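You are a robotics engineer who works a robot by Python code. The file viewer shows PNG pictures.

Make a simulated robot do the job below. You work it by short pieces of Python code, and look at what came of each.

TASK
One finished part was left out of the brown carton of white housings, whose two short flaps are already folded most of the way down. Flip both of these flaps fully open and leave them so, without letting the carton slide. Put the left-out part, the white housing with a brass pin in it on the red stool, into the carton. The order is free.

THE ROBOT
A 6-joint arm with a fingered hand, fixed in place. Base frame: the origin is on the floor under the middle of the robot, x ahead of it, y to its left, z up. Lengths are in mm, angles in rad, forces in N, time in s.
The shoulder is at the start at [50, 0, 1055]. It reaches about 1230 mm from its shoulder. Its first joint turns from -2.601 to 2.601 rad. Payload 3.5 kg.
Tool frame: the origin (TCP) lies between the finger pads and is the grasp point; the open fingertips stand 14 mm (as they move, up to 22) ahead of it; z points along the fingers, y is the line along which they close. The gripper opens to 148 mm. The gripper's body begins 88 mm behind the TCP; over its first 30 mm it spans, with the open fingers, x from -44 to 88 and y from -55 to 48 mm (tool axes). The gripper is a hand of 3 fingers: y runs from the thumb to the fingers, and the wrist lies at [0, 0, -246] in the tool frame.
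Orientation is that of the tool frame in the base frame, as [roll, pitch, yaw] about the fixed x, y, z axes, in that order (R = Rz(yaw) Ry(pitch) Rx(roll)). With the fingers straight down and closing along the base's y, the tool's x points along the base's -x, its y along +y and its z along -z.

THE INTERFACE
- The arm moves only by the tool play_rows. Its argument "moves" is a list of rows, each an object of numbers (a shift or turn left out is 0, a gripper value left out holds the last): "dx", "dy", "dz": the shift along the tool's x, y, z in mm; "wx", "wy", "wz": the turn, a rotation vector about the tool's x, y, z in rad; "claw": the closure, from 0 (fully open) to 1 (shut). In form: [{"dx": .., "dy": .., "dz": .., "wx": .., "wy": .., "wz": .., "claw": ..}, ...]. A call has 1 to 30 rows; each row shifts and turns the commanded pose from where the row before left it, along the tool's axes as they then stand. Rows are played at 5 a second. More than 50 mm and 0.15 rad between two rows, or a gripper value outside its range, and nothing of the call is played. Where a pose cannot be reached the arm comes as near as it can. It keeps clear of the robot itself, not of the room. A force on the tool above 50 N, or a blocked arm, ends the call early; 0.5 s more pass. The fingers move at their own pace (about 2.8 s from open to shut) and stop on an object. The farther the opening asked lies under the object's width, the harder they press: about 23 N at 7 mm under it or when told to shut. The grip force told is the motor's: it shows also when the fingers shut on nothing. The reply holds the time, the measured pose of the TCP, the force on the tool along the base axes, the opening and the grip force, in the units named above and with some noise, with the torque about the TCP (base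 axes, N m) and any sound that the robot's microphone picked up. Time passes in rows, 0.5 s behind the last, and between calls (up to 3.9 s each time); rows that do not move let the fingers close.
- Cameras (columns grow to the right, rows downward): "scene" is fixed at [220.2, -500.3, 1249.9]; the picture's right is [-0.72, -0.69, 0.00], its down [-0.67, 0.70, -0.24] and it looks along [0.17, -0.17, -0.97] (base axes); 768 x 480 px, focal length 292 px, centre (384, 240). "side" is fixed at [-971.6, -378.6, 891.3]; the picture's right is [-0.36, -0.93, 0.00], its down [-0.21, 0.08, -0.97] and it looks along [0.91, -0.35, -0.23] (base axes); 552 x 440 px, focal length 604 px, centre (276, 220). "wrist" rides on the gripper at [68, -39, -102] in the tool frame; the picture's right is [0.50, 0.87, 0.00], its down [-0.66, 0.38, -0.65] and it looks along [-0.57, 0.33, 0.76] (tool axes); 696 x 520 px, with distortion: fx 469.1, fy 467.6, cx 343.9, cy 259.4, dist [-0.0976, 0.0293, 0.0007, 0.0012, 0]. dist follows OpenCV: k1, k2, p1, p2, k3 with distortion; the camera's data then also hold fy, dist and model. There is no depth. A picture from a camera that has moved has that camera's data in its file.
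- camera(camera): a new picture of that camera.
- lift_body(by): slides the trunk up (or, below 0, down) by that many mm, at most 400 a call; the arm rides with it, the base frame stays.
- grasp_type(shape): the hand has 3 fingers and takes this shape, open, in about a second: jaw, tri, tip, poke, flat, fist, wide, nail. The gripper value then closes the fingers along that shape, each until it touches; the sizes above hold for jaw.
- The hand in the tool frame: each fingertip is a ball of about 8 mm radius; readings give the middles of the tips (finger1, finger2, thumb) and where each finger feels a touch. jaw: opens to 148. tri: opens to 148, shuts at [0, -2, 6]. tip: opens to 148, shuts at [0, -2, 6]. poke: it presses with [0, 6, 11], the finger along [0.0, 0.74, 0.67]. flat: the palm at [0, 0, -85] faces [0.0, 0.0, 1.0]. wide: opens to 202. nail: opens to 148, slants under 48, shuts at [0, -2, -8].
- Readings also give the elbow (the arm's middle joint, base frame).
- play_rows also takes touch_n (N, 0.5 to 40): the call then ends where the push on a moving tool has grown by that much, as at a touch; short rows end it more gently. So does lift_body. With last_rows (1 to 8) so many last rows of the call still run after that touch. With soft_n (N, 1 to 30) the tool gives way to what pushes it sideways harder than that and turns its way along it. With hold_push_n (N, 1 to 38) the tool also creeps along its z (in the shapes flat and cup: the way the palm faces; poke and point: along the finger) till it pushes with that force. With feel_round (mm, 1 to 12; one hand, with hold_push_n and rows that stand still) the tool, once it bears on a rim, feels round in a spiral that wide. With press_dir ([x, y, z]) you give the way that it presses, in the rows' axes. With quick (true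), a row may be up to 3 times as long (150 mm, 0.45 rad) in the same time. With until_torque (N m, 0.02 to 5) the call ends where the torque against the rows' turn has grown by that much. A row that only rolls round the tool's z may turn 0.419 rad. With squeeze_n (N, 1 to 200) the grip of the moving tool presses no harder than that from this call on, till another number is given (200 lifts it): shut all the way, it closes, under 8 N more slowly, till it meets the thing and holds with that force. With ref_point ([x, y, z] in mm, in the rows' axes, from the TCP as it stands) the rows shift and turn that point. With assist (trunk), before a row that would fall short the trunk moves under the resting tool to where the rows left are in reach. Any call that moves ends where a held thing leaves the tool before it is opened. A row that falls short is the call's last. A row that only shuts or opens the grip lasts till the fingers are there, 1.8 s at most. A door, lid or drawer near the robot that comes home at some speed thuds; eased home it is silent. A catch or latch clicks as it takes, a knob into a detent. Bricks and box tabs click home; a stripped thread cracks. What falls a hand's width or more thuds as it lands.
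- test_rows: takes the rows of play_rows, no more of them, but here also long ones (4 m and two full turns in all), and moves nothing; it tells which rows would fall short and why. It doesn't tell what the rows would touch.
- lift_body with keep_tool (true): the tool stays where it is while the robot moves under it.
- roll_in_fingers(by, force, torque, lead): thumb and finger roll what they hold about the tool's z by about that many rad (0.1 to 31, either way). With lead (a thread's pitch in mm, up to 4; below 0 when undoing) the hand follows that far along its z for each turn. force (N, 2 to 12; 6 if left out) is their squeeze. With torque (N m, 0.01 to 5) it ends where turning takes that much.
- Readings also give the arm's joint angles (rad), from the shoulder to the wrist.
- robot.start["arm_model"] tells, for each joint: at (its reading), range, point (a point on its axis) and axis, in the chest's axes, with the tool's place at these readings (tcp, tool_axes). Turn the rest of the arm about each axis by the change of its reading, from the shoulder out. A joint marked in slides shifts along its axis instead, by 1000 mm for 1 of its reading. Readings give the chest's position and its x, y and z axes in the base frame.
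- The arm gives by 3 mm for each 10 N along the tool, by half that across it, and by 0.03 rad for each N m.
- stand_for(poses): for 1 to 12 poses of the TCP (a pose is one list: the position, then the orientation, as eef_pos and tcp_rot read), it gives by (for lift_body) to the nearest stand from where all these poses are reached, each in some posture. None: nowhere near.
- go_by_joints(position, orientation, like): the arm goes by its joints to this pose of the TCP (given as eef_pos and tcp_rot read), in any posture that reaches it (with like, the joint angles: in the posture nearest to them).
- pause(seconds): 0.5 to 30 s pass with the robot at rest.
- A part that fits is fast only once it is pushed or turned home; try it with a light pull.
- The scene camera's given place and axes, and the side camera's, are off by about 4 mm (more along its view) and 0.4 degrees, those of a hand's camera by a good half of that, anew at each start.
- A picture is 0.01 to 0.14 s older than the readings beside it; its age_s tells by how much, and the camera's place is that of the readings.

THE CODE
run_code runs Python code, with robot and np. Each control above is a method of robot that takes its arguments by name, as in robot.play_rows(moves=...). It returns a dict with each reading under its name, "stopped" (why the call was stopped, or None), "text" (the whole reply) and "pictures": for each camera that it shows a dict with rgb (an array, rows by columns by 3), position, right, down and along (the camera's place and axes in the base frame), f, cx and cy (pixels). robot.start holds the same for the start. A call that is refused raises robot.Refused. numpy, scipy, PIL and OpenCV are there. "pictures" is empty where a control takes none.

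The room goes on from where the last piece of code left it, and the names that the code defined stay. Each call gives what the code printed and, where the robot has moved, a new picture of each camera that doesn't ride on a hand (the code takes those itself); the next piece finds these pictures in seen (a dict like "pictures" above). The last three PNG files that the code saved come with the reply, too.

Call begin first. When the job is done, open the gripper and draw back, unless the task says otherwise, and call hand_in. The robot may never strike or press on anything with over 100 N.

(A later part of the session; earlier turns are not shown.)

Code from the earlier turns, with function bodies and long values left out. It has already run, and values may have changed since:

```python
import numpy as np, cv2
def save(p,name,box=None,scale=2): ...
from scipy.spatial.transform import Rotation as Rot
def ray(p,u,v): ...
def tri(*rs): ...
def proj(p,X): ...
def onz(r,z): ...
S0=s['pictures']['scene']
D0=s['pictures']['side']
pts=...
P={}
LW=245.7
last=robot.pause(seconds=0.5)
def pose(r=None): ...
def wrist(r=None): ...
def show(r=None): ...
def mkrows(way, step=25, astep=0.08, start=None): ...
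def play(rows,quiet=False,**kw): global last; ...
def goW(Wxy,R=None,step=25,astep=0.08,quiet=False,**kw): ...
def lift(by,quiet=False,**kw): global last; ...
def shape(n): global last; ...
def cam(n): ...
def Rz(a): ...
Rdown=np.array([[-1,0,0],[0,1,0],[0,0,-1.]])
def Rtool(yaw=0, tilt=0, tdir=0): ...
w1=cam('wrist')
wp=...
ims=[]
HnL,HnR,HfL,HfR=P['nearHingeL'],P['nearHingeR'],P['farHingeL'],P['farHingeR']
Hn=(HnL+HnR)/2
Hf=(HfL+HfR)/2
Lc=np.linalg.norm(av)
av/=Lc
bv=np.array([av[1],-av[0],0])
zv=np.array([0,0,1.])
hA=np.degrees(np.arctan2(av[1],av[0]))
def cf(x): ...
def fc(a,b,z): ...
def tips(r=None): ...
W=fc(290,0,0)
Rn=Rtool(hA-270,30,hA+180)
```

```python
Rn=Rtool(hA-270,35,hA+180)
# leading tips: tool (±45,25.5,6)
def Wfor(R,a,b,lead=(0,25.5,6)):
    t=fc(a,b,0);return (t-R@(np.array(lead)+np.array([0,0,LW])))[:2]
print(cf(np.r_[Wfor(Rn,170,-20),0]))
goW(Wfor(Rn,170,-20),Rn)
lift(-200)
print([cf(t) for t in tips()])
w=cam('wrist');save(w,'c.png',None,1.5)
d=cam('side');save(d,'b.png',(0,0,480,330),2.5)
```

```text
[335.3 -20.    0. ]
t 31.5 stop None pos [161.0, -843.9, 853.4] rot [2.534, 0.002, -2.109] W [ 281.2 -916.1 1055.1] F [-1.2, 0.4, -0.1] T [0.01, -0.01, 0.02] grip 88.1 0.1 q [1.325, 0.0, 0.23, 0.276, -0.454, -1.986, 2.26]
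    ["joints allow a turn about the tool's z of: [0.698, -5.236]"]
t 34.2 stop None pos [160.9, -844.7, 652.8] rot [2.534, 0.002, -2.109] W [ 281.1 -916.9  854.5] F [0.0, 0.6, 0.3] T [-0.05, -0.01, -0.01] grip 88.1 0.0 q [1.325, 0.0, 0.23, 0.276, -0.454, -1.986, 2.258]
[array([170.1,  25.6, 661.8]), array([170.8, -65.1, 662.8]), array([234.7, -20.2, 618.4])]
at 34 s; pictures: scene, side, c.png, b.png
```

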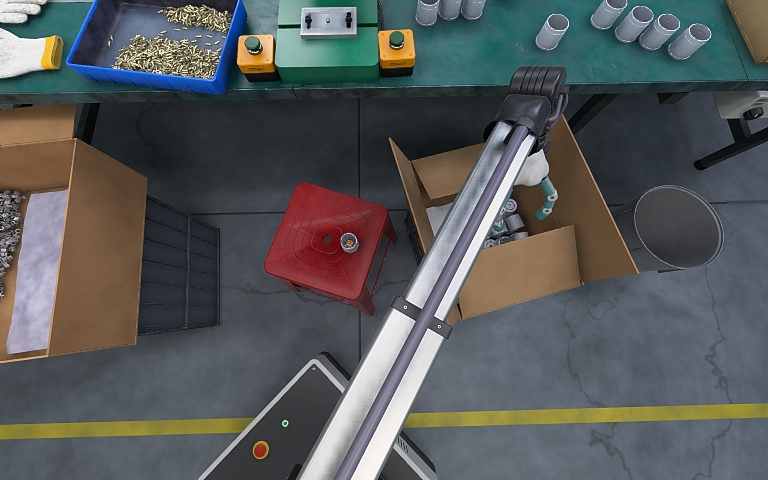

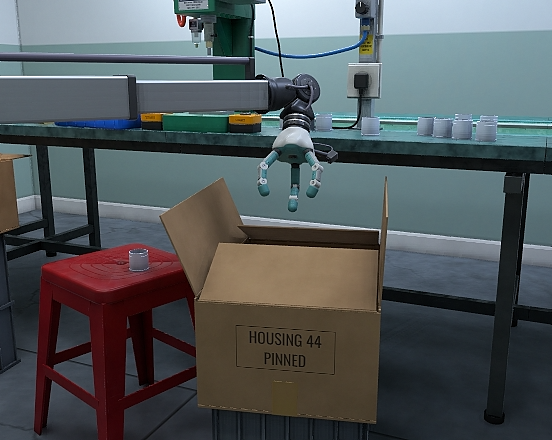

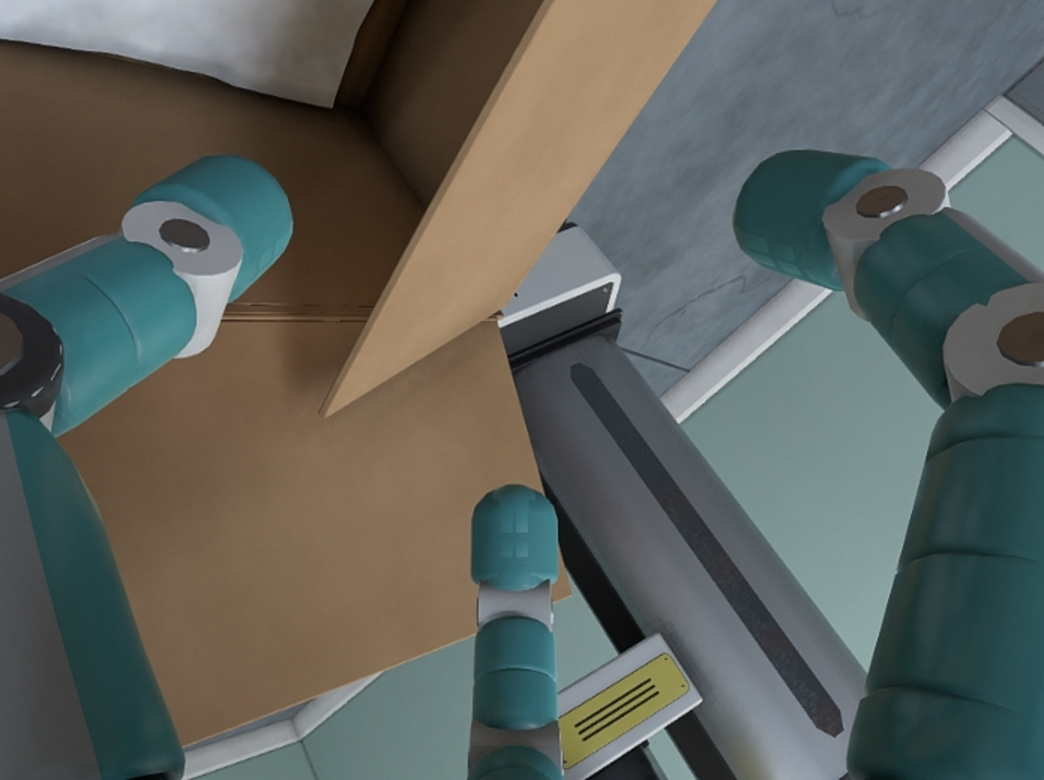

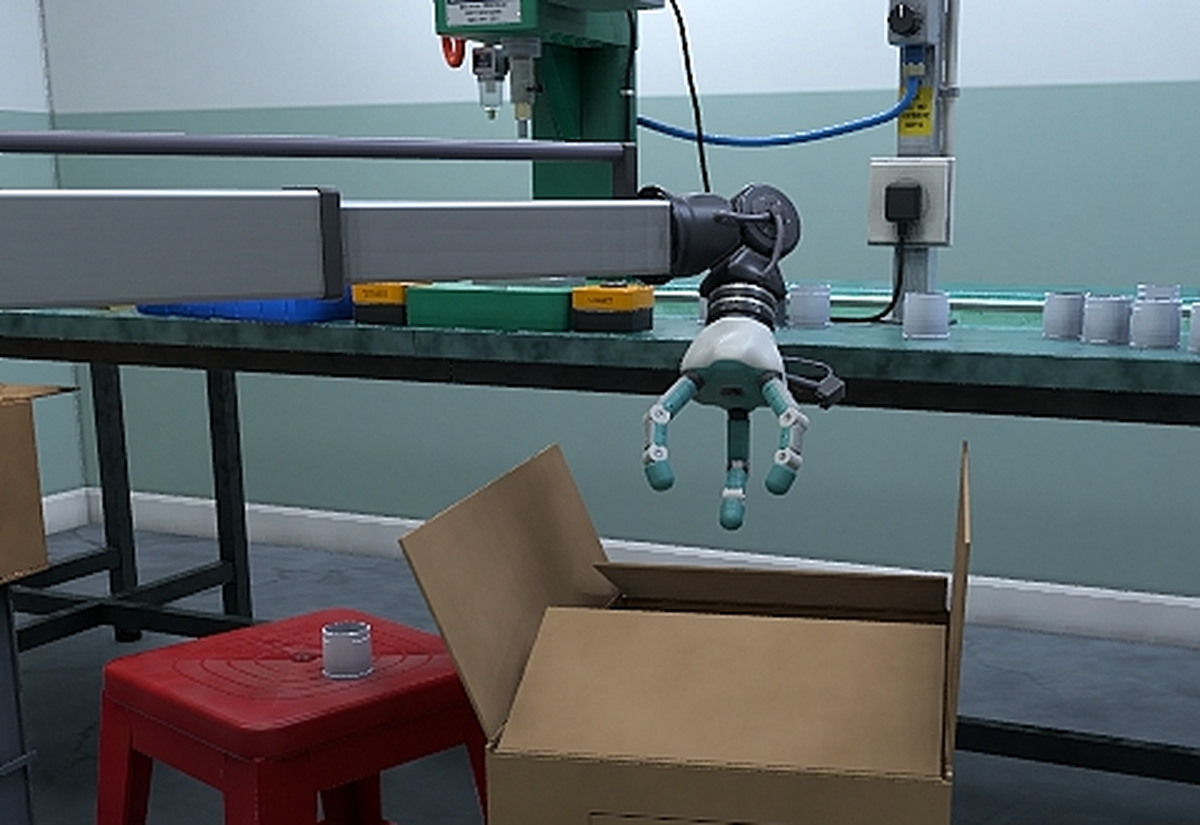

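```python
def lead(r=None):
    r=r or last;p,R=pose(r);return cf(p+R@np.array(LEAD))
LEAD=(0,25.5,6)
def brief(tag=''):
    F=np.array(last['force']);print(tag,'lead',lead(),'F(a,b,z)',np.array([F@av,F@bv,F[2]]),'T',last['ft_torque'],'stop',last['stopped'],[l for l in last['text'].split('\n') if 'touch' in l or 'sound' in l or 'feel' in l or 'mean' in l or 'short' in l])
def toZ(z,tn=5):
    dz=z-lead()[2]
    if abs(dz)>1.0: lift(dz,quiet=True,touch_n=tn);brief('z')
    return last['stopped']
def toAB(a,b,R,tn=5):
    goW(Wfor(R,a,b,LEAD),R,step=10,astep=0.04,quiet=True,touch_n=tn);brief('xy')
    return last['stopped']
toAB(164,-20,Rn)
toZ(590) or toZ(545) or toAB(156,-20,Rn) or toZ(530)
w=cam('wrist');save(w,'c.png',None,1.5)
d=cam('side');save(d,'b.png',(120,80,440,330),3)
```

```text
xy lead [163.  -20.2 662.3] F(a,b,z) [ 0.1 -0.1 -0.6] T [0.04, -0.01, -0.01] stop None []
z lead [164.5 -19.4 591.3] F(a,b,z) [ 0.1 -0.1  0.3] T [0.03, 0.0, 0.0] stop None []
z lead [163.8 -20.  544.4] F(a,b,z) [-0.1  0.6 -0.2] T [-0.01, 0.0, -0.01] stop None []
xy lead [156.1 -20.4 545.4] F(a,b,z) [ 0.4  0.5 -0.2] T [-0.02, 0.0, -0.02] stop None []
z lead [155.9 -19.7 531.9] F(a,b,z) [ 0.7 -0.2  0.5] T [0.0, 0.04, 0.02] stop None []
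at 46 s; pictures: scene, side, c.png, b.png
```

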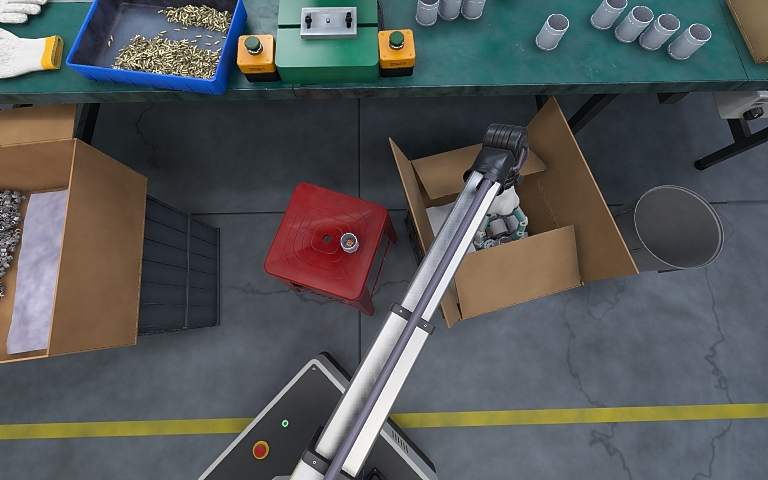

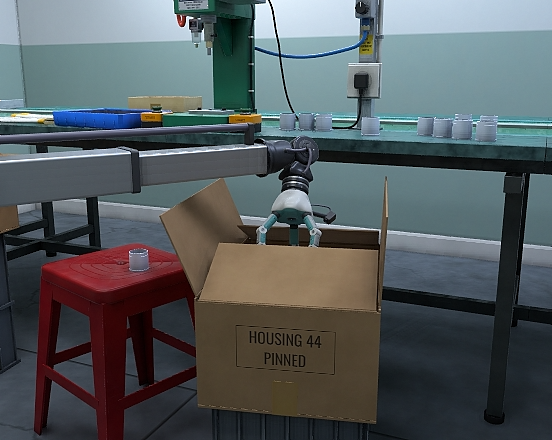

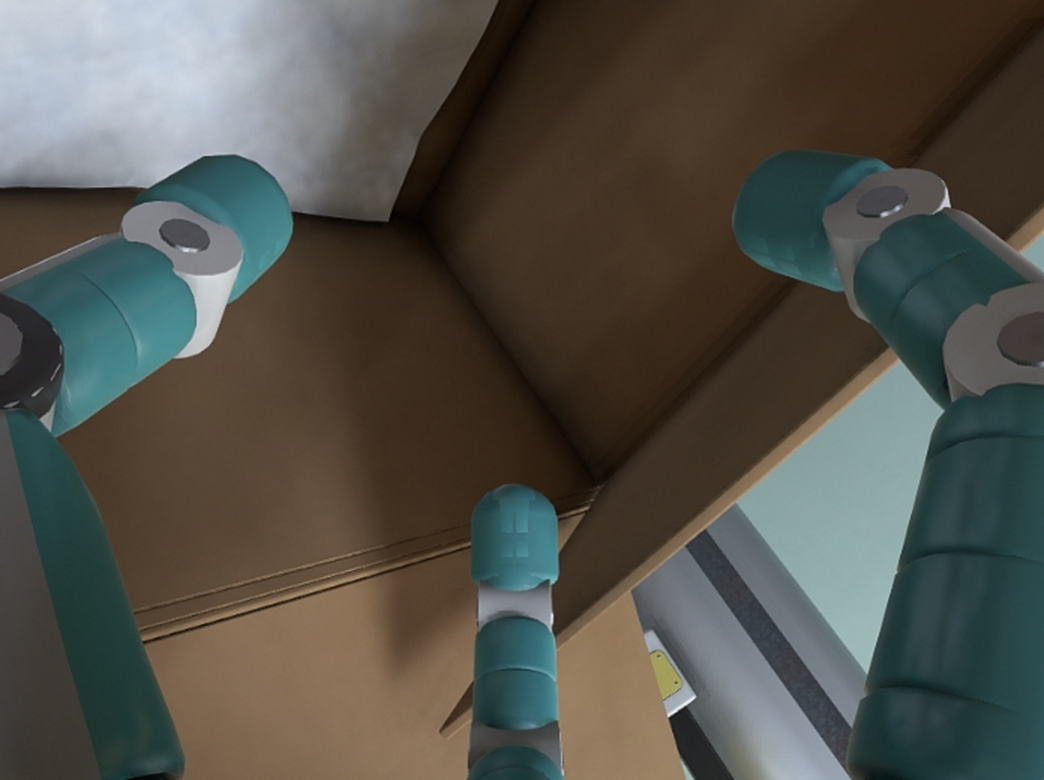

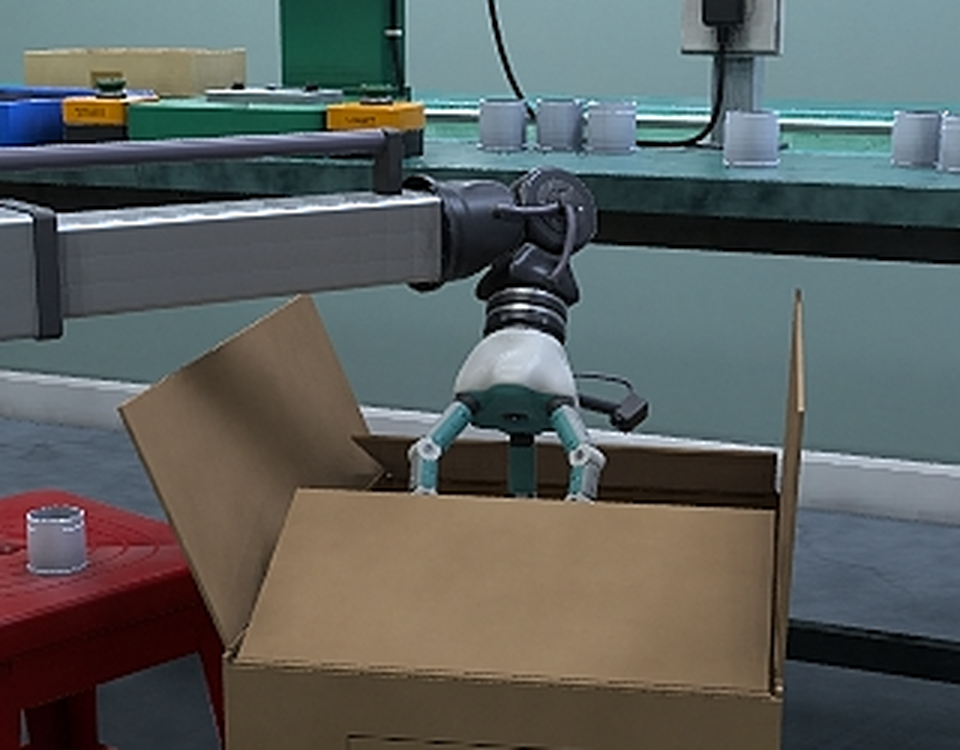

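```python
def meanF():
    global last
    last=robot.pause(seconds=0.6);brief('pause')
toAB(142,-20,Rn,4) or toAB(130,-20,Rn,4)
meanF()
if not last['stopped']:
    toZ(548,4) or toAB(120,-20,Rn,4)
meanF()
w=cam('wrist');save(w,'c.png',None,1.2)
d=cam('side');save(d,'b.png',(120,80,440,330),3)
```

```text
xy lead [142.3 -20.1 529.1] F(a,b,z) [ 1.   0.7 -0.4] T [0.0, 0.02, 0.04] stop None ['touch: [[55.0, 39.7, -18.2], -, -]']
xy lead [130.7 -19.5 528.8] F(a,b,z) [-0.3 -0.1  0.1] T [0.01, 0.01, -0.01] stop None []
pause lead [130.8 -19.6 528.8] F(a,b,z) [-0.7  0.1 -0.2] T [0.02, -0.02, 0.03] stop None ['mean force: [0.67, 0.03, 0.09]']
z lead [131.1 -19.5 548.2] F(a,b,z) [-0.4  0.6  0.1] T [-0.02, -0.02, -0.02] stop None ['touch: [[55.2, 41.5, -19.8], -, -]']
xy lead [119.5 -19.9 547.5] F(a,b,z) [ 0.9 -0.3  0.7] T [-0.02, 0.03, -0.03] stop None ['touch: [-, [-56.5, 40.5, -28.8], -]']
pause lead [119.4 -19.8 547.6] F(a,b,z) [1.1 0.1 0.3] T [-0.02, 0.0, -0.01] stop None ['mean force: [0.24, -0.02, -0.04]', 'touch: [-, [-56.2, 40.8, -29.2], -]']
at 51 s; pictures: scene, side, c.png, b.png
```

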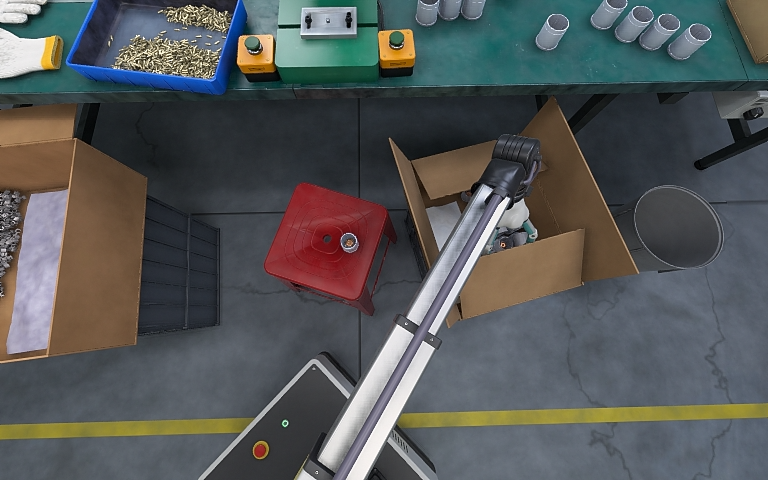

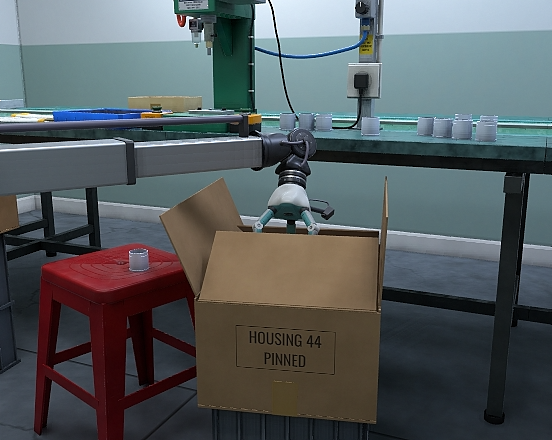

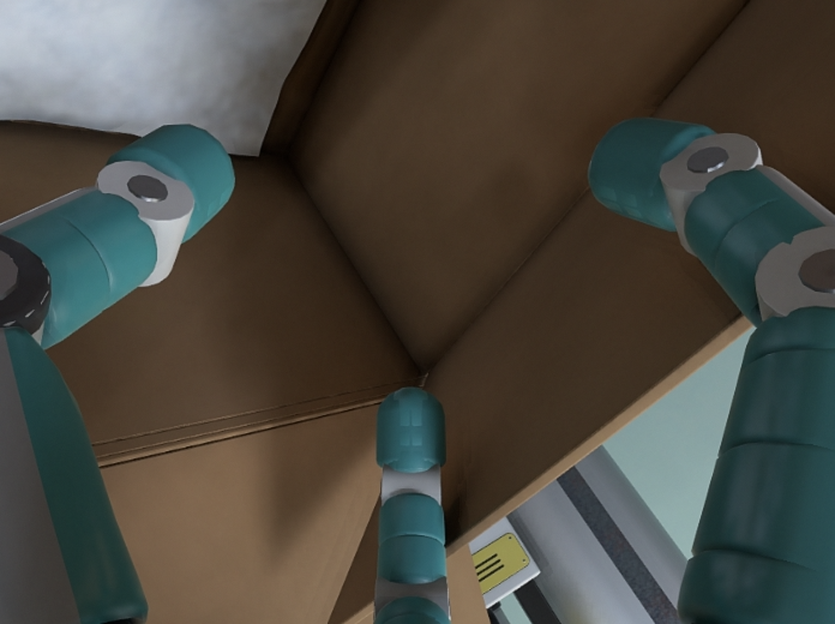

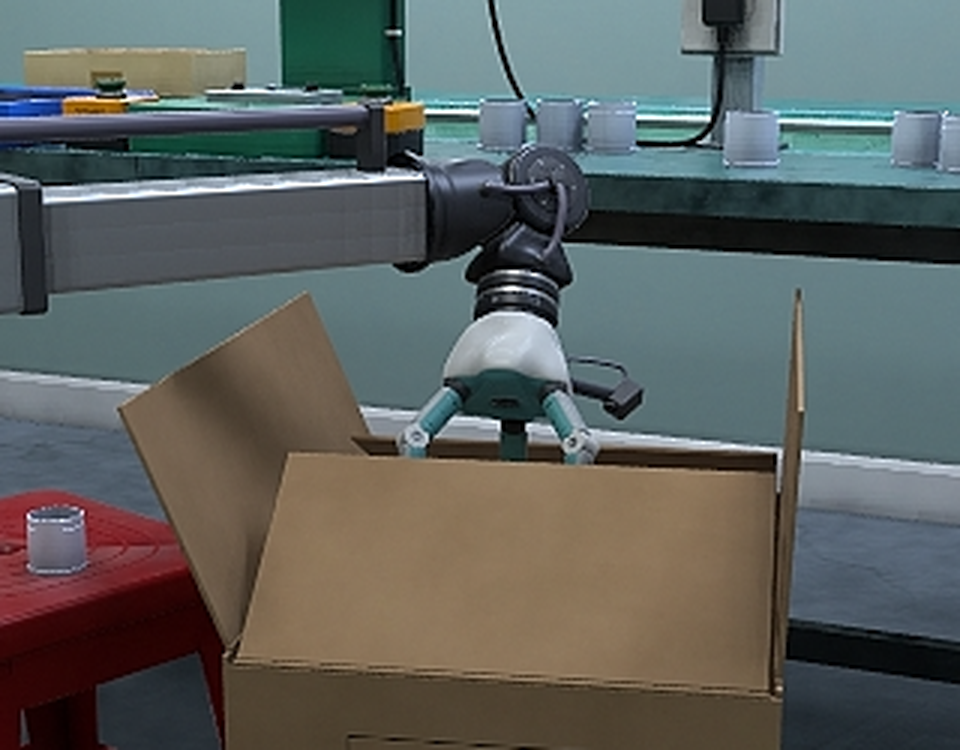

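```python
ZH=496
for psi in (32,41,50,59,68,78,90):
    a=130*np.cos(np.radians(psi));z=ZH+130*np.sin(np.radians(psi))
    if toZ(z,4) or toAB(a,-20,Rn,4): break
meanF();show()
w=cam('wrist');save(w,'c.png',None,1.2)
```

```text
z lead [118.1 -19.7 567.5] F(a,b,z) [0.9 0.1 0.1] T [-0.02, 0.03, -0.02] stop None ['touch: [-, [-54.0, 40.5, -17.9], -]']
xy lead [112.4 -19.6 565.8] F(a,b,z) [ 0.3 -0.5 -0.4] T [0.03, 0.02, -0.06] stop None []
z lead [110.6 -20.3 582.2] F(a,b,z) [ 0.1  0.  -0.2] T [-0.02, 0.01, 0.01] stop None ['touch: [-, [-55.7, 39.7, -13.5], -]']
xy lead [ 98.4 -20.4 581.8] F(a,b,z) [ 0.3 -0.4  0.1] T [0.0, 0.0, 0.03] stop None ['touch: [[55.9, 40.8, -22.5], -, -]']
z lead [ 97.4 -20.2 597. ] F(a,b,z) [ 0.5  0.2 -0.5] T [-0.03, 0.0, 0.0] stop None ['touch: [[55.5, 40.3, -10.0], -, -]']
xy lead [ 85.5 -19.9 596.7] F(a,b,z) [0.7 0.3 0.1] T [0.0, 0.0, 0.0] stop None []
z lead [ 85.6 -19.3 604.8] F(a,b,z) [ 0.2 -1.   0.9] T [0.04, -0.01, 0.01] stop None []
xy lead [ 66.8 -21.1 605.7] F(a,b,z) [ 0.2  0.9 -0.9] T [0.02, 0.02, 0.01] stop None []
z lead [ 66.9 -21.  618.8] F(a,b,z) [ 0.5 -0.8  0.2] T [-0.02, 0.03, 0.0] stop None []
xy lead [ 48.2 -20.7 617. ] F(a,b,z) [0.  0.6 0.1] T [-0.01, -0.02, 0.01] stop None []
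z lead [ 48.5 -19.7 623.3] F(a,b,z) [ 0.2  0.3 -0.4] T [-0.02, 0.0, 0.0] stop None []
xy lead [ 27.5 -21.  623.5] F(a,b,z) [ 0.4 -0.3  0.1] T [0.0, 0.01, 0.02] stop None []
z lead [ 27.6 -20.9 624. ] F(a,b,z) [ 1.1 -0.2  0.1] T [0.02, -0.02, 0.01] stop None []
xy lead [ -1.9 -18.6 625.6] F(a,b,z) [0.6 0.6 0.3] T [-0.01, -0.03, 0.02] stop None []
pause lead [ -1.8 -18.5 625.6] F(a,b,z) [-0.3 -0.2  0.5] T [-0.01, 0.01, -0.01] stop None ['mean force: [0.06, 0.25, 0.46]']
t 68.7 stop None pos [12.6, -756.9, 616.0] rot [2.534, -0.004, -2.114] W [ 133.1 -828.7  817.7] F [-0.2, 0.3, 0.5] T [-0.01, 0.01, -0.01] grip 88.4 0.1 q [1.47, 0.0, 0.176, 0.216, -0.51, -1.918, 2.124]
    ['mean force: [0.06, 0.25, 0.46]']
at 69 s; pictures: scene, side, c.png
```

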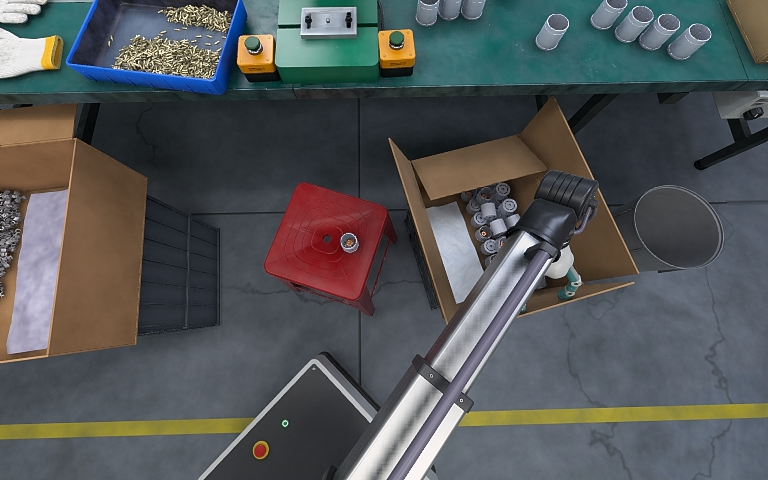

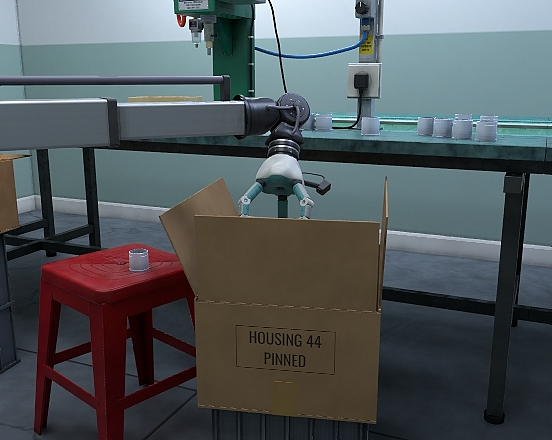

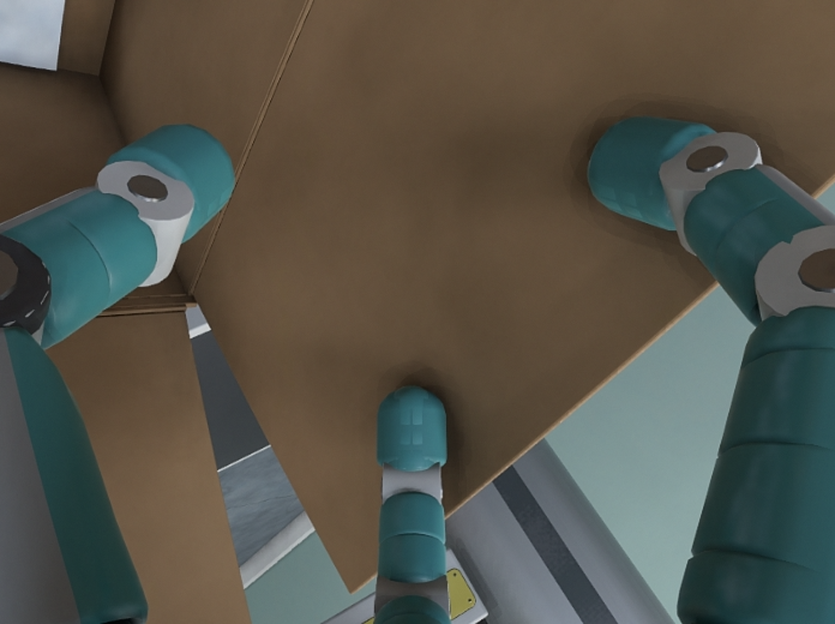

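```python
def flapang(which,pic,px,side):
    # angle of flap from pixel of its free corner
    best=[]
    for ph in np.arange(0,271,0.5):
        c,s_=np.cos(np.radians(ph)),np.sin(np.radians(ph))
        X=fc(160*c if which=='n' else Lc-160*c,side*159.5,ZH+160*s_)
        best.append((np.linalg.norm(proj(pic,X)[0]-px),ph))
    return min(best)
for psi in (100,110,120,128):
    a=130*np.cos(np.radians(psi));z=ZH+130*np.sin(np.radians(psi))
    if toAB(a,-20,Rn,4) or toZ(z,4): break
meanF()
d1=cam('side');s1=cam('scene')
toAB(0,-20,Rn,4)
meanF()
d2=cam('side');s2=cam('scene')
save(np.concatenate([d1['rgb'][100:440,120:440],d2['rgb'][100:440,120:440]],1),'b.png',None,2)
save(np.concatenate([s1['rgb'][150:440,380:700],s2['rgb'][150:440,380:700]],1),'a.png',None,2)
```

```text
xy lead [-20.6 -21.6 624. ] F(a,b,z) [0.1 0.3 0. ] T [0.01, -0.02, -0.01] stop None []
xy lead [-46.5 -19.2 625.4] F(a,b,z) [ 0.5 -0.2  0. ] T [0.0, -0.01, 0.04] stop None []
z lead [-44.7 -19.2 618.7] F(a,b,z) [ 0.3 -0.2 -0.7] T [0.03, 0.0, 0.03] stop None []
xy lead [-65.8 -20.  618.5] F(a,b,z) [-0.1 -0.1 -0.7] T [-0.01, -0.02, 0.01] stop None []
z lead [-65.6 -20.5 608.5] F(a,b,z) [ 0.2 -0.4  0.5] T [-0.02, 0.04, -0.02] stop None []
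xy lead [-80.3 -21.2 609.7] F(a,b,z) [-0.3  0.7  0.5] T [0.01, 0.01, -0.01] stop None []
z lead [-80.5 -19.7 596.3] F(a,b,z) [-0.9  0.5  0. ] T [0.01, 0.01, 0.04] stop None []
pause lead [-80.5 -19.7 596.6] F(a,b,z) [0.1 0.1 0.2] T [0.02, -0.02, -0.01] stop None ['mean force: [-0.05, 0.33, -0.51]']
xy lead [  1.2 -19.6 597.6] F(a,b,z) [-0.3 -0.4  0. ] T [-0.01, 0.03, 0.02] stop None []
pause lead [  1.  -19.5 597.6] F(a,b,z) [0.3 1.1 0.2] T [0.01, 0.0, 0.02] stop None ['mean force: [0.08, 0.17, -0.02]']
at 82 s; pictures: scene, side, b.png, a.png
```

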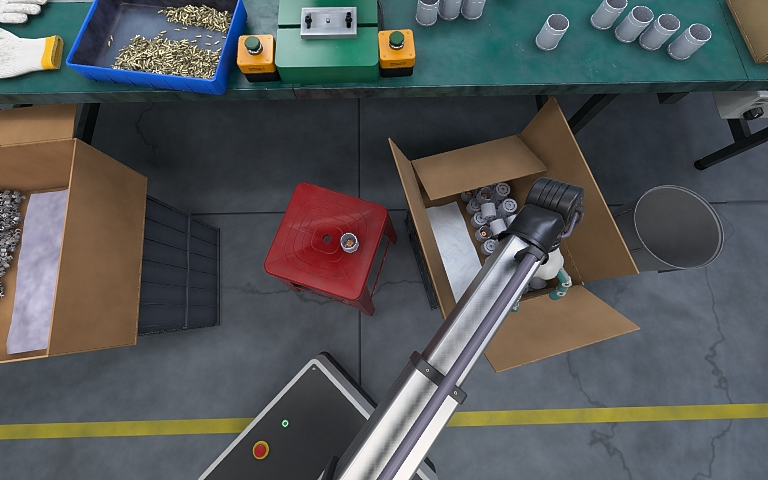

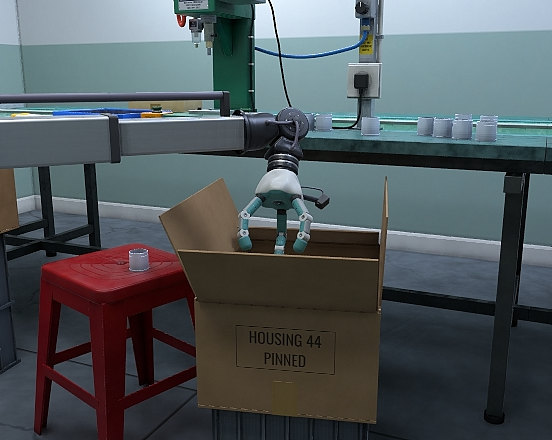

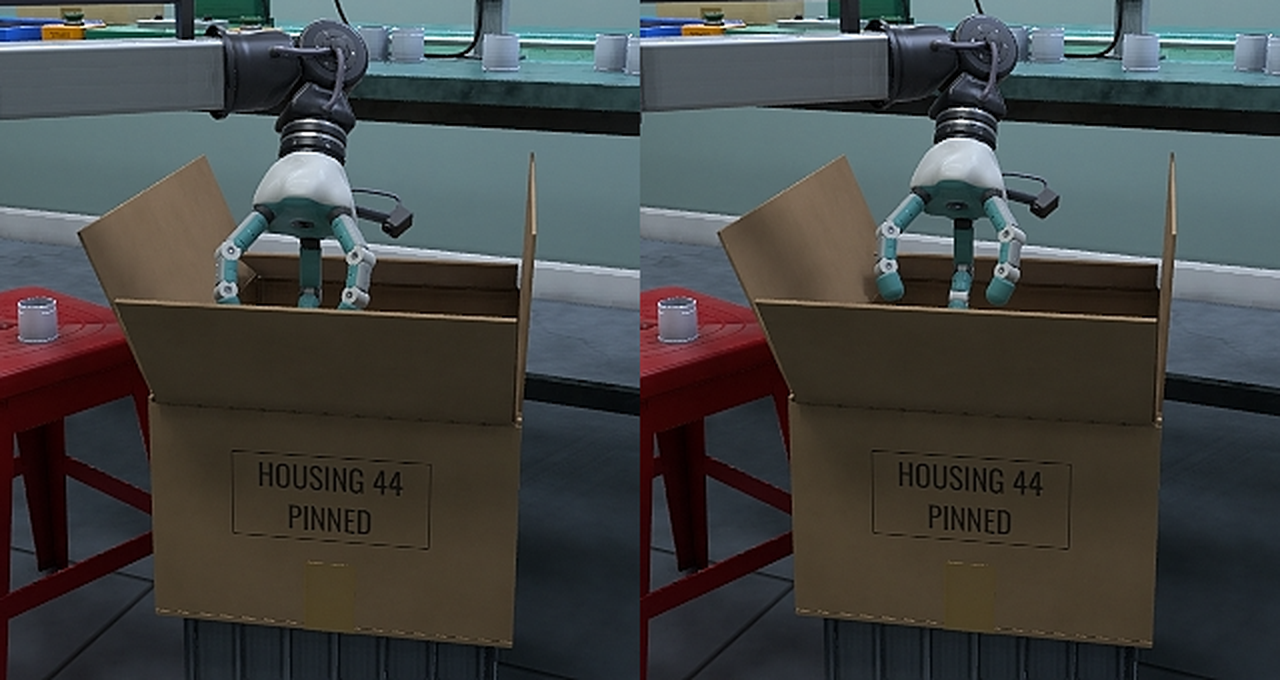

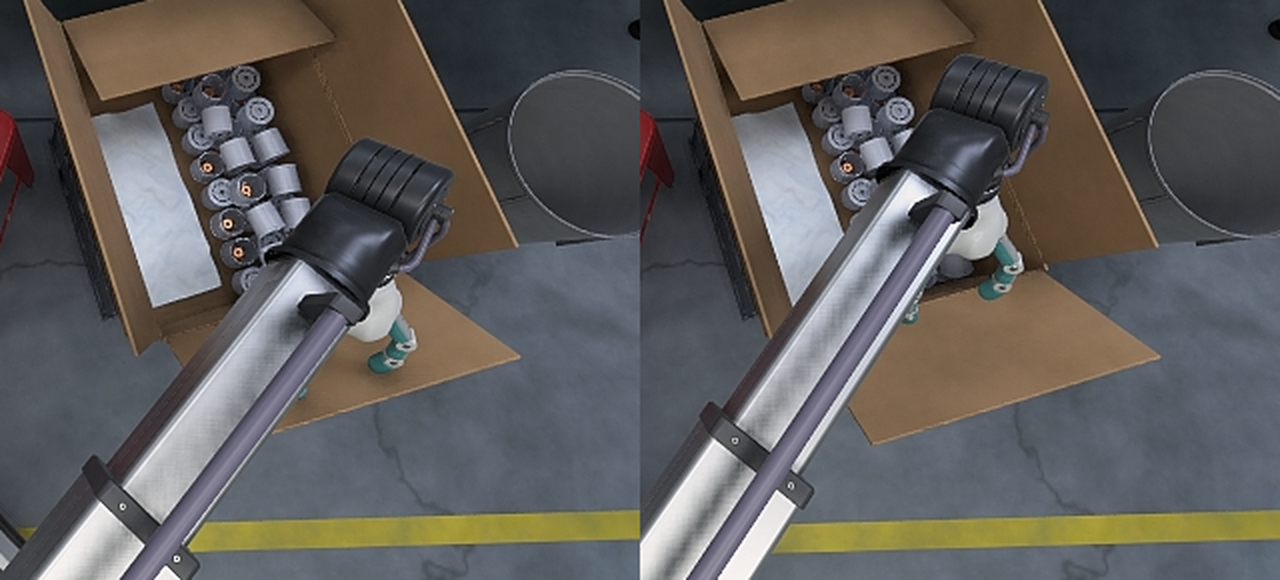

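```python
print(flapang('n',d2,(177.5,250),-1),flapang('n',s2,(640,329),1))
lift(50,quiet=True)
Rn0=Rtool(hA-270,0,0)
goW(Wfor(Rn0,-50,-10,LEAD),Rn0,step=15,astep=0.06,quiet=True,touch_n=4);brief()
for psi in (138,146,154,162):
    a=128*np.cos(np.radians(psi));z=ZH+128*np.sin(np.radians(psi))
    if toAB(a,-10,Rn0,3) or toZ(z,3): break
meanF();show()
```

```text
(np.float64(1.6119524620098462), np.float64(130.0)) (np.float64(0.26526806655154994), np.float64(130.5))
 lead [-49.3  -9.7 587.3] F(a,b,z) [0.2 0.3 0.1] T [-0.01, 0.03, 0.01] stop None []
xy lead [-95.   -9.6 586.7] F(a,b,z) [-0.5 -0.1  0.4] T [0.0, 0.03, 0.02] stop None []
z lead [-95.6  -9.1 582.3] F(a,b,z) [-1.3 -0.2 -0.4] T [0.02, -0.03, -0.01] stop None []
xy lead [-105.9  -11.3  582.7] F(a,b,z) [ 0.2 -0.6  0.9] T [-0.01, -0.01, -0.01] stop None []
z lead [-105.6  -11.6  567.3] F(a,b,z) [ 0.3 -0.9  0. ] T [0.0, 0.01, -0.02] stop None []
xy lead [-114.8  -10.2  567.1] F(a,b,z) [ 0.2  0.9 -0.2] T [0.03, 0.01, 0.01] stop None []
z lead [-115.5   -9.3  551. ] F(a,b,z) [-0.3  0.7 -0.4] T [0.02, -0.02, -0.01] stop None []
xy lead [-120.3   -9.3  551.6] F(a,b,z) [ 0.5  0.5 -0.4] T [0.02, 0.0, -0.01] stop None []
z lead [-121.    -9.6  537. ] F(a,b,z) [-0.6 -0.7  0.2] T [-0.04, 0.02, -0.02] stop None []
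pause lead [-121.1   -9.6  537. ] F(a,b,z) [-0.5 -0.6  0.5] T [-0.01, -0.02, 0.01] stop None ['mean force: [0.05, -0.31, 0.03]']
t 97.0 stop None pos [-93.1, -703.5, 542.9] rot [3.138, -0.002, -2.112] W [ -92.1 -703.5  788.6] F [-0.1, 0.8, 0.5] T [-0.01, -0.02, 0.01] grip 88.4 0.0 q [1.772, 0.0, 0.12, 0.157, -0.002, -1.571, 1.913]
    ['mean force: [0.05, -0.31, 0.03]']
at 97 s; pictures: scene, side
```

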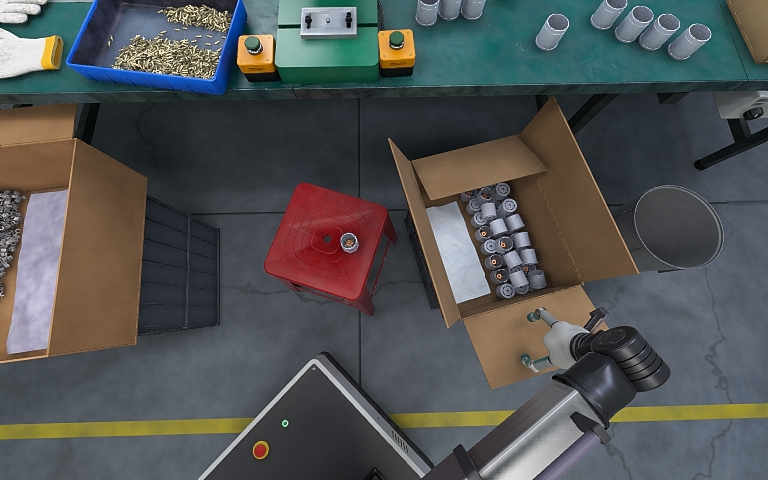

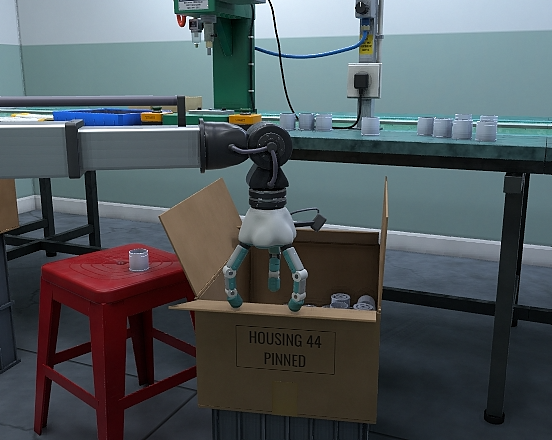

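```python
toAB(-128,-10,Rn0,3)
toZ(522,2.5) or toZ(508,2.5)
meanF()
d1=cam('side')
lift(60,quiet=True);lift(200)
last=robot.pause(seconds=2)
d2=cam('side')
save(np.concatenate([d1['rgb'][200:440,120:440],d2['rgb'][200:440,120:440]],1),'b.png',None,2)
```

```text
xy lead [-128.2   -9.6  534.3] F(a,b,z) [ 0.5 -0.1 -0.4] T [0.02, 0.03, -0.04] stop None []
z lead [-128.7  -10.1  523.7] F(a,b,z) [0.7 0.  0.7] T [-0.04, 0.0, -0.02] stop None []
z lead [-128.1   -9.8  506.7] F(a,b,z) [-0.1 -0.5 -0.7] T [0.0, -0.01, 0.01] stop None []
pause lead [-128.1   -9.8  506.6] F(a,b,z) [-0.3 -0.4  1. ] T [0.0, 0.01, 0.0] stop None ['mean force: [0.0, -0.15, -0.04]']
t 105.3 stop None pos [-98.1, -698.6, 772.9] rot [3.138, -0.002, -2.112] W [ -97.1 -698.6 1018.6] F [-1.0, 0.1, 0.7] T [0.06, 0.03, -0.01] grip 88.4 0.1 q [1.78, 0.0, 0.119, 0.155, -0.002, -1.571, 1.902]
at 107 s; pictures: scene, side, b.png
```

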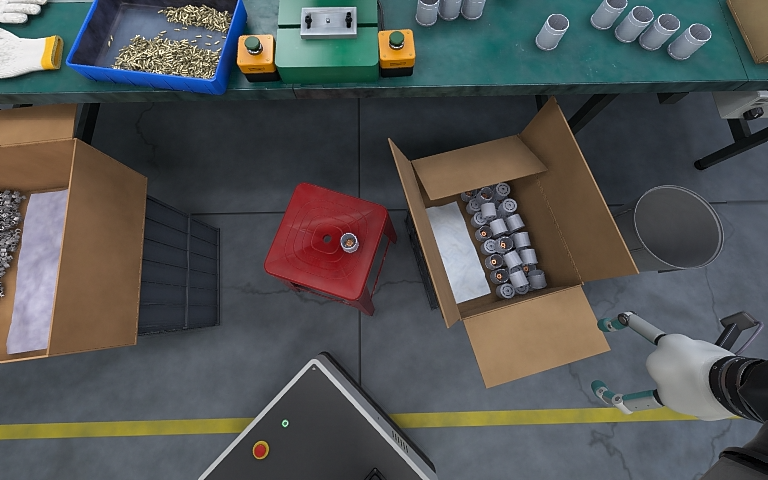

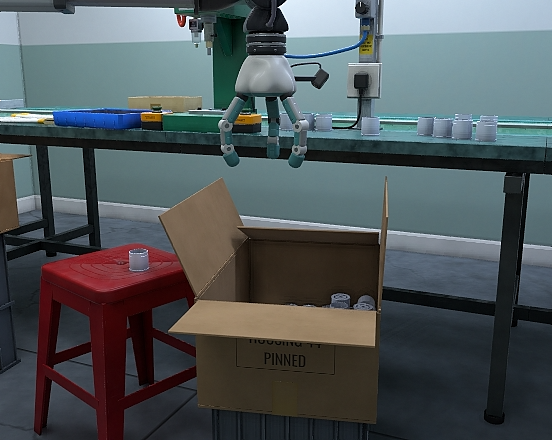

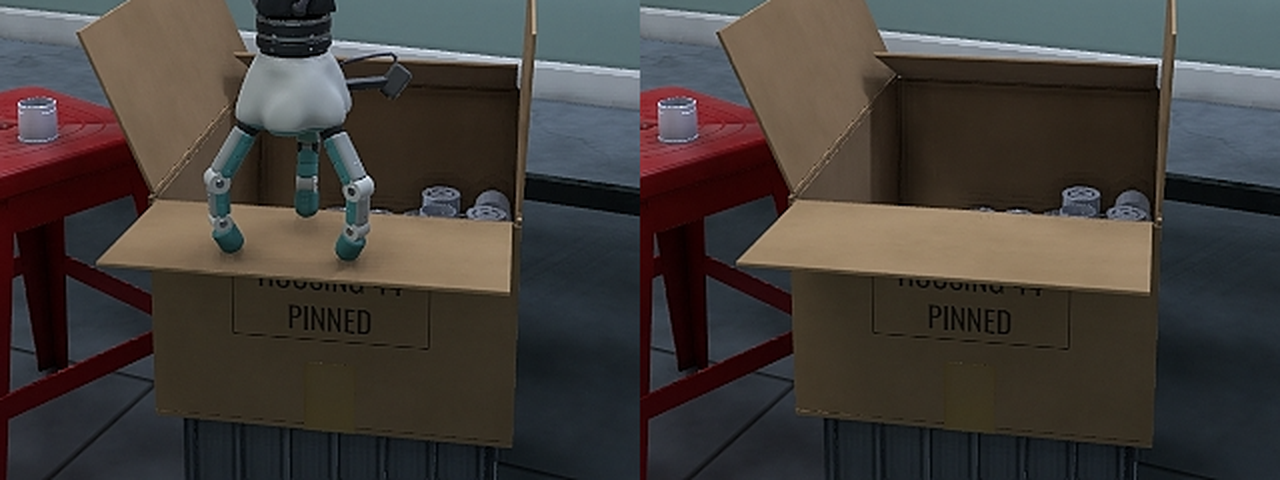

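```python
print(flapang('n',d2,(168,332),-1))
Rf0=Rtool(hA-90,0,0)
play(mkrows([((0,-720),Rtool(-211)),(fc(170,-40,0)[:2],Rf0)],step=30,astep=0.12))
w2=cam('wrist');save(w2,'c.png',None,2)
save(S0,'a.png',(300,50,620,130),4.5)
save(D0,'b.png',(230,100,550,200),4.5)
```

```text
(np.float64(2.0190459949960884), np.float64(179.0))
t 113.4 stop None pos [150.5, -815.6, 772.8] rot [3.13, -0.003, 1.026] W [ 147.7 -814.8 1018.5] F [0.5, 0.7, -0.1] T [0.02, -0.01, 0.0] grip 88.4 0.2 q [1.45, 0.0, 0.175, 0.206, 0.01, -1.564, -0.906]
    ["joints allow a turn about the tool's z of: [0.0, 0.0]"]
at 113 s; pictures: scene, side, c.png, a.png, b.png
```

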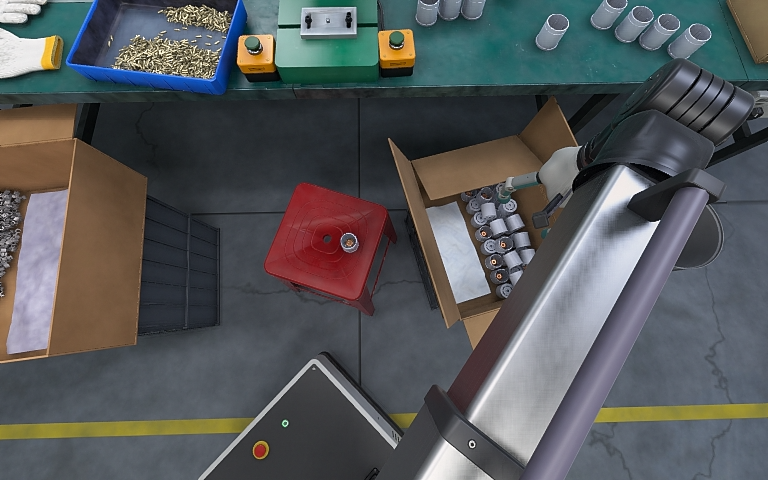

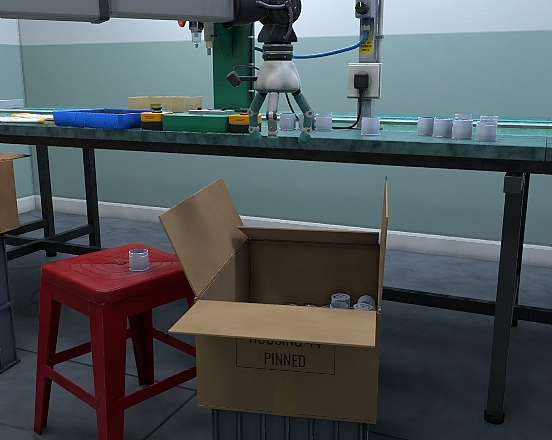

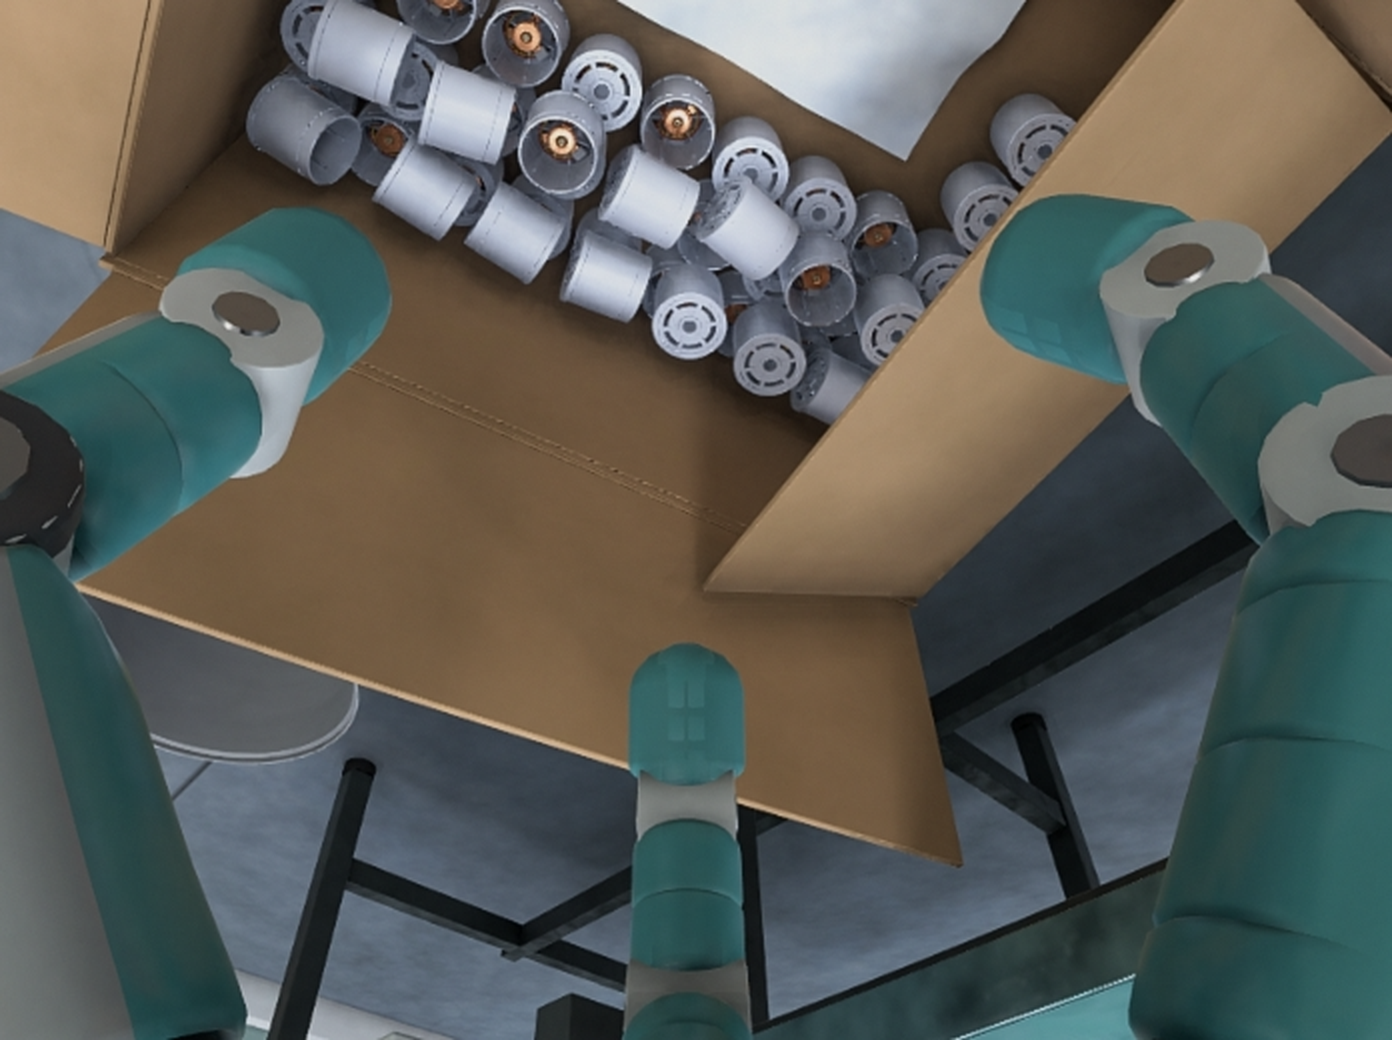

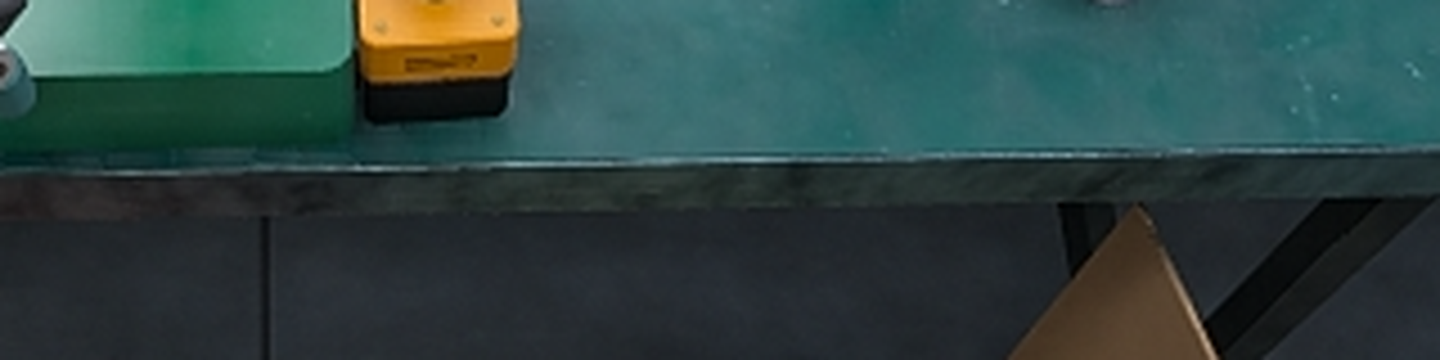

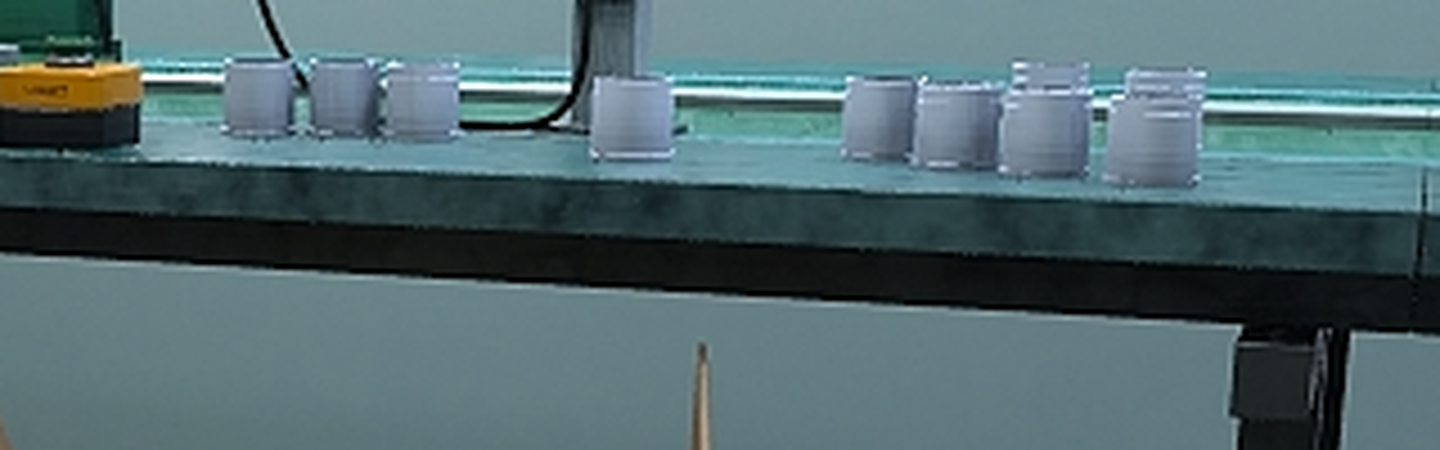

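```python
def plane(p,q1,q2):
    o,d1=ray(p,*q1);_,d2=ray(p,*q2);n=np.cross(d1,d2);n/=np.linalg.norm(n);return n,n@o
sc=lambda x,y:(300+x/4.5,50+y/4.5);sd=lambda x,y:(230+x/4.5,100+y/4.5);wr=lambda x,y:(x/2,y/2)
def line(pls):
    out=[]
    for b in (-250,0,160):
        A=np.array([n for n,_ in pls]);y=np.array([c for _,c in pls])
        # point = fc(a,b,z)
        o=fc(0,b,0);M=np.stack([A@av,A@zv],1);sol,res,*_=np.linalg.lstsq(M,y-A@o,rcond=None)
        out.append((b,sol,np.round(M@sol-(y-A@o),1)))
    return out
print('top',line([plane(S0,sc(0,174),sc(1440,150)),plane(D0,sd(0,160),sd(1400,210)),plane(w2,wr(955,1039),wr(1135,975))]))
print('slab bottom',line([plane(S0,sc(0,221),sc(1440,197)),plane(D0,sd(0,207),sd(1400,275)),plane(w2,wr(770,1030),wr(1165,872))]))
print('apron bottom',line([plane(D0,sd(0,254),sd(1400,331)),plane(w2,wr(770,1019),wr(1165,859))]))
# carton floor: paper corners
print(cf(tri(ray(w1,829/2,318/2),ray(w2,906/2,160/2),ray(S0,240+650/3,70+395/3))[0]))
```

```text
top [(-250, array([500. , 751.1]), array([0.6, 1.1, 1.6])), (0, array([435.7, 752.6]), array([0.6, 1.1, 1.7])), (160, array([394.5, 753.6]), array([0.7, 1.2, 1.7]))]
slab bottom [(-250, array([496.8, 724.7]), array([1. , 1.3, 2.2])), (0, array([433.6, 725.4]), array([0.7, 1. , 1.6])), (160, array([393.1, 725.8]), array([0.5, 0.7, 1.2]))]
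apron bottom [(-250, array([555.7, 691.2]), array([-0.,  0.])), (0, array([493. , 691.8]), array([-0.,  0.])), (160, array([452.9, 692.1]), array([-0.,  0.]))]
[372.    8.6 263. ]
at 113 s; pictures: none, as the robot has not moved
```

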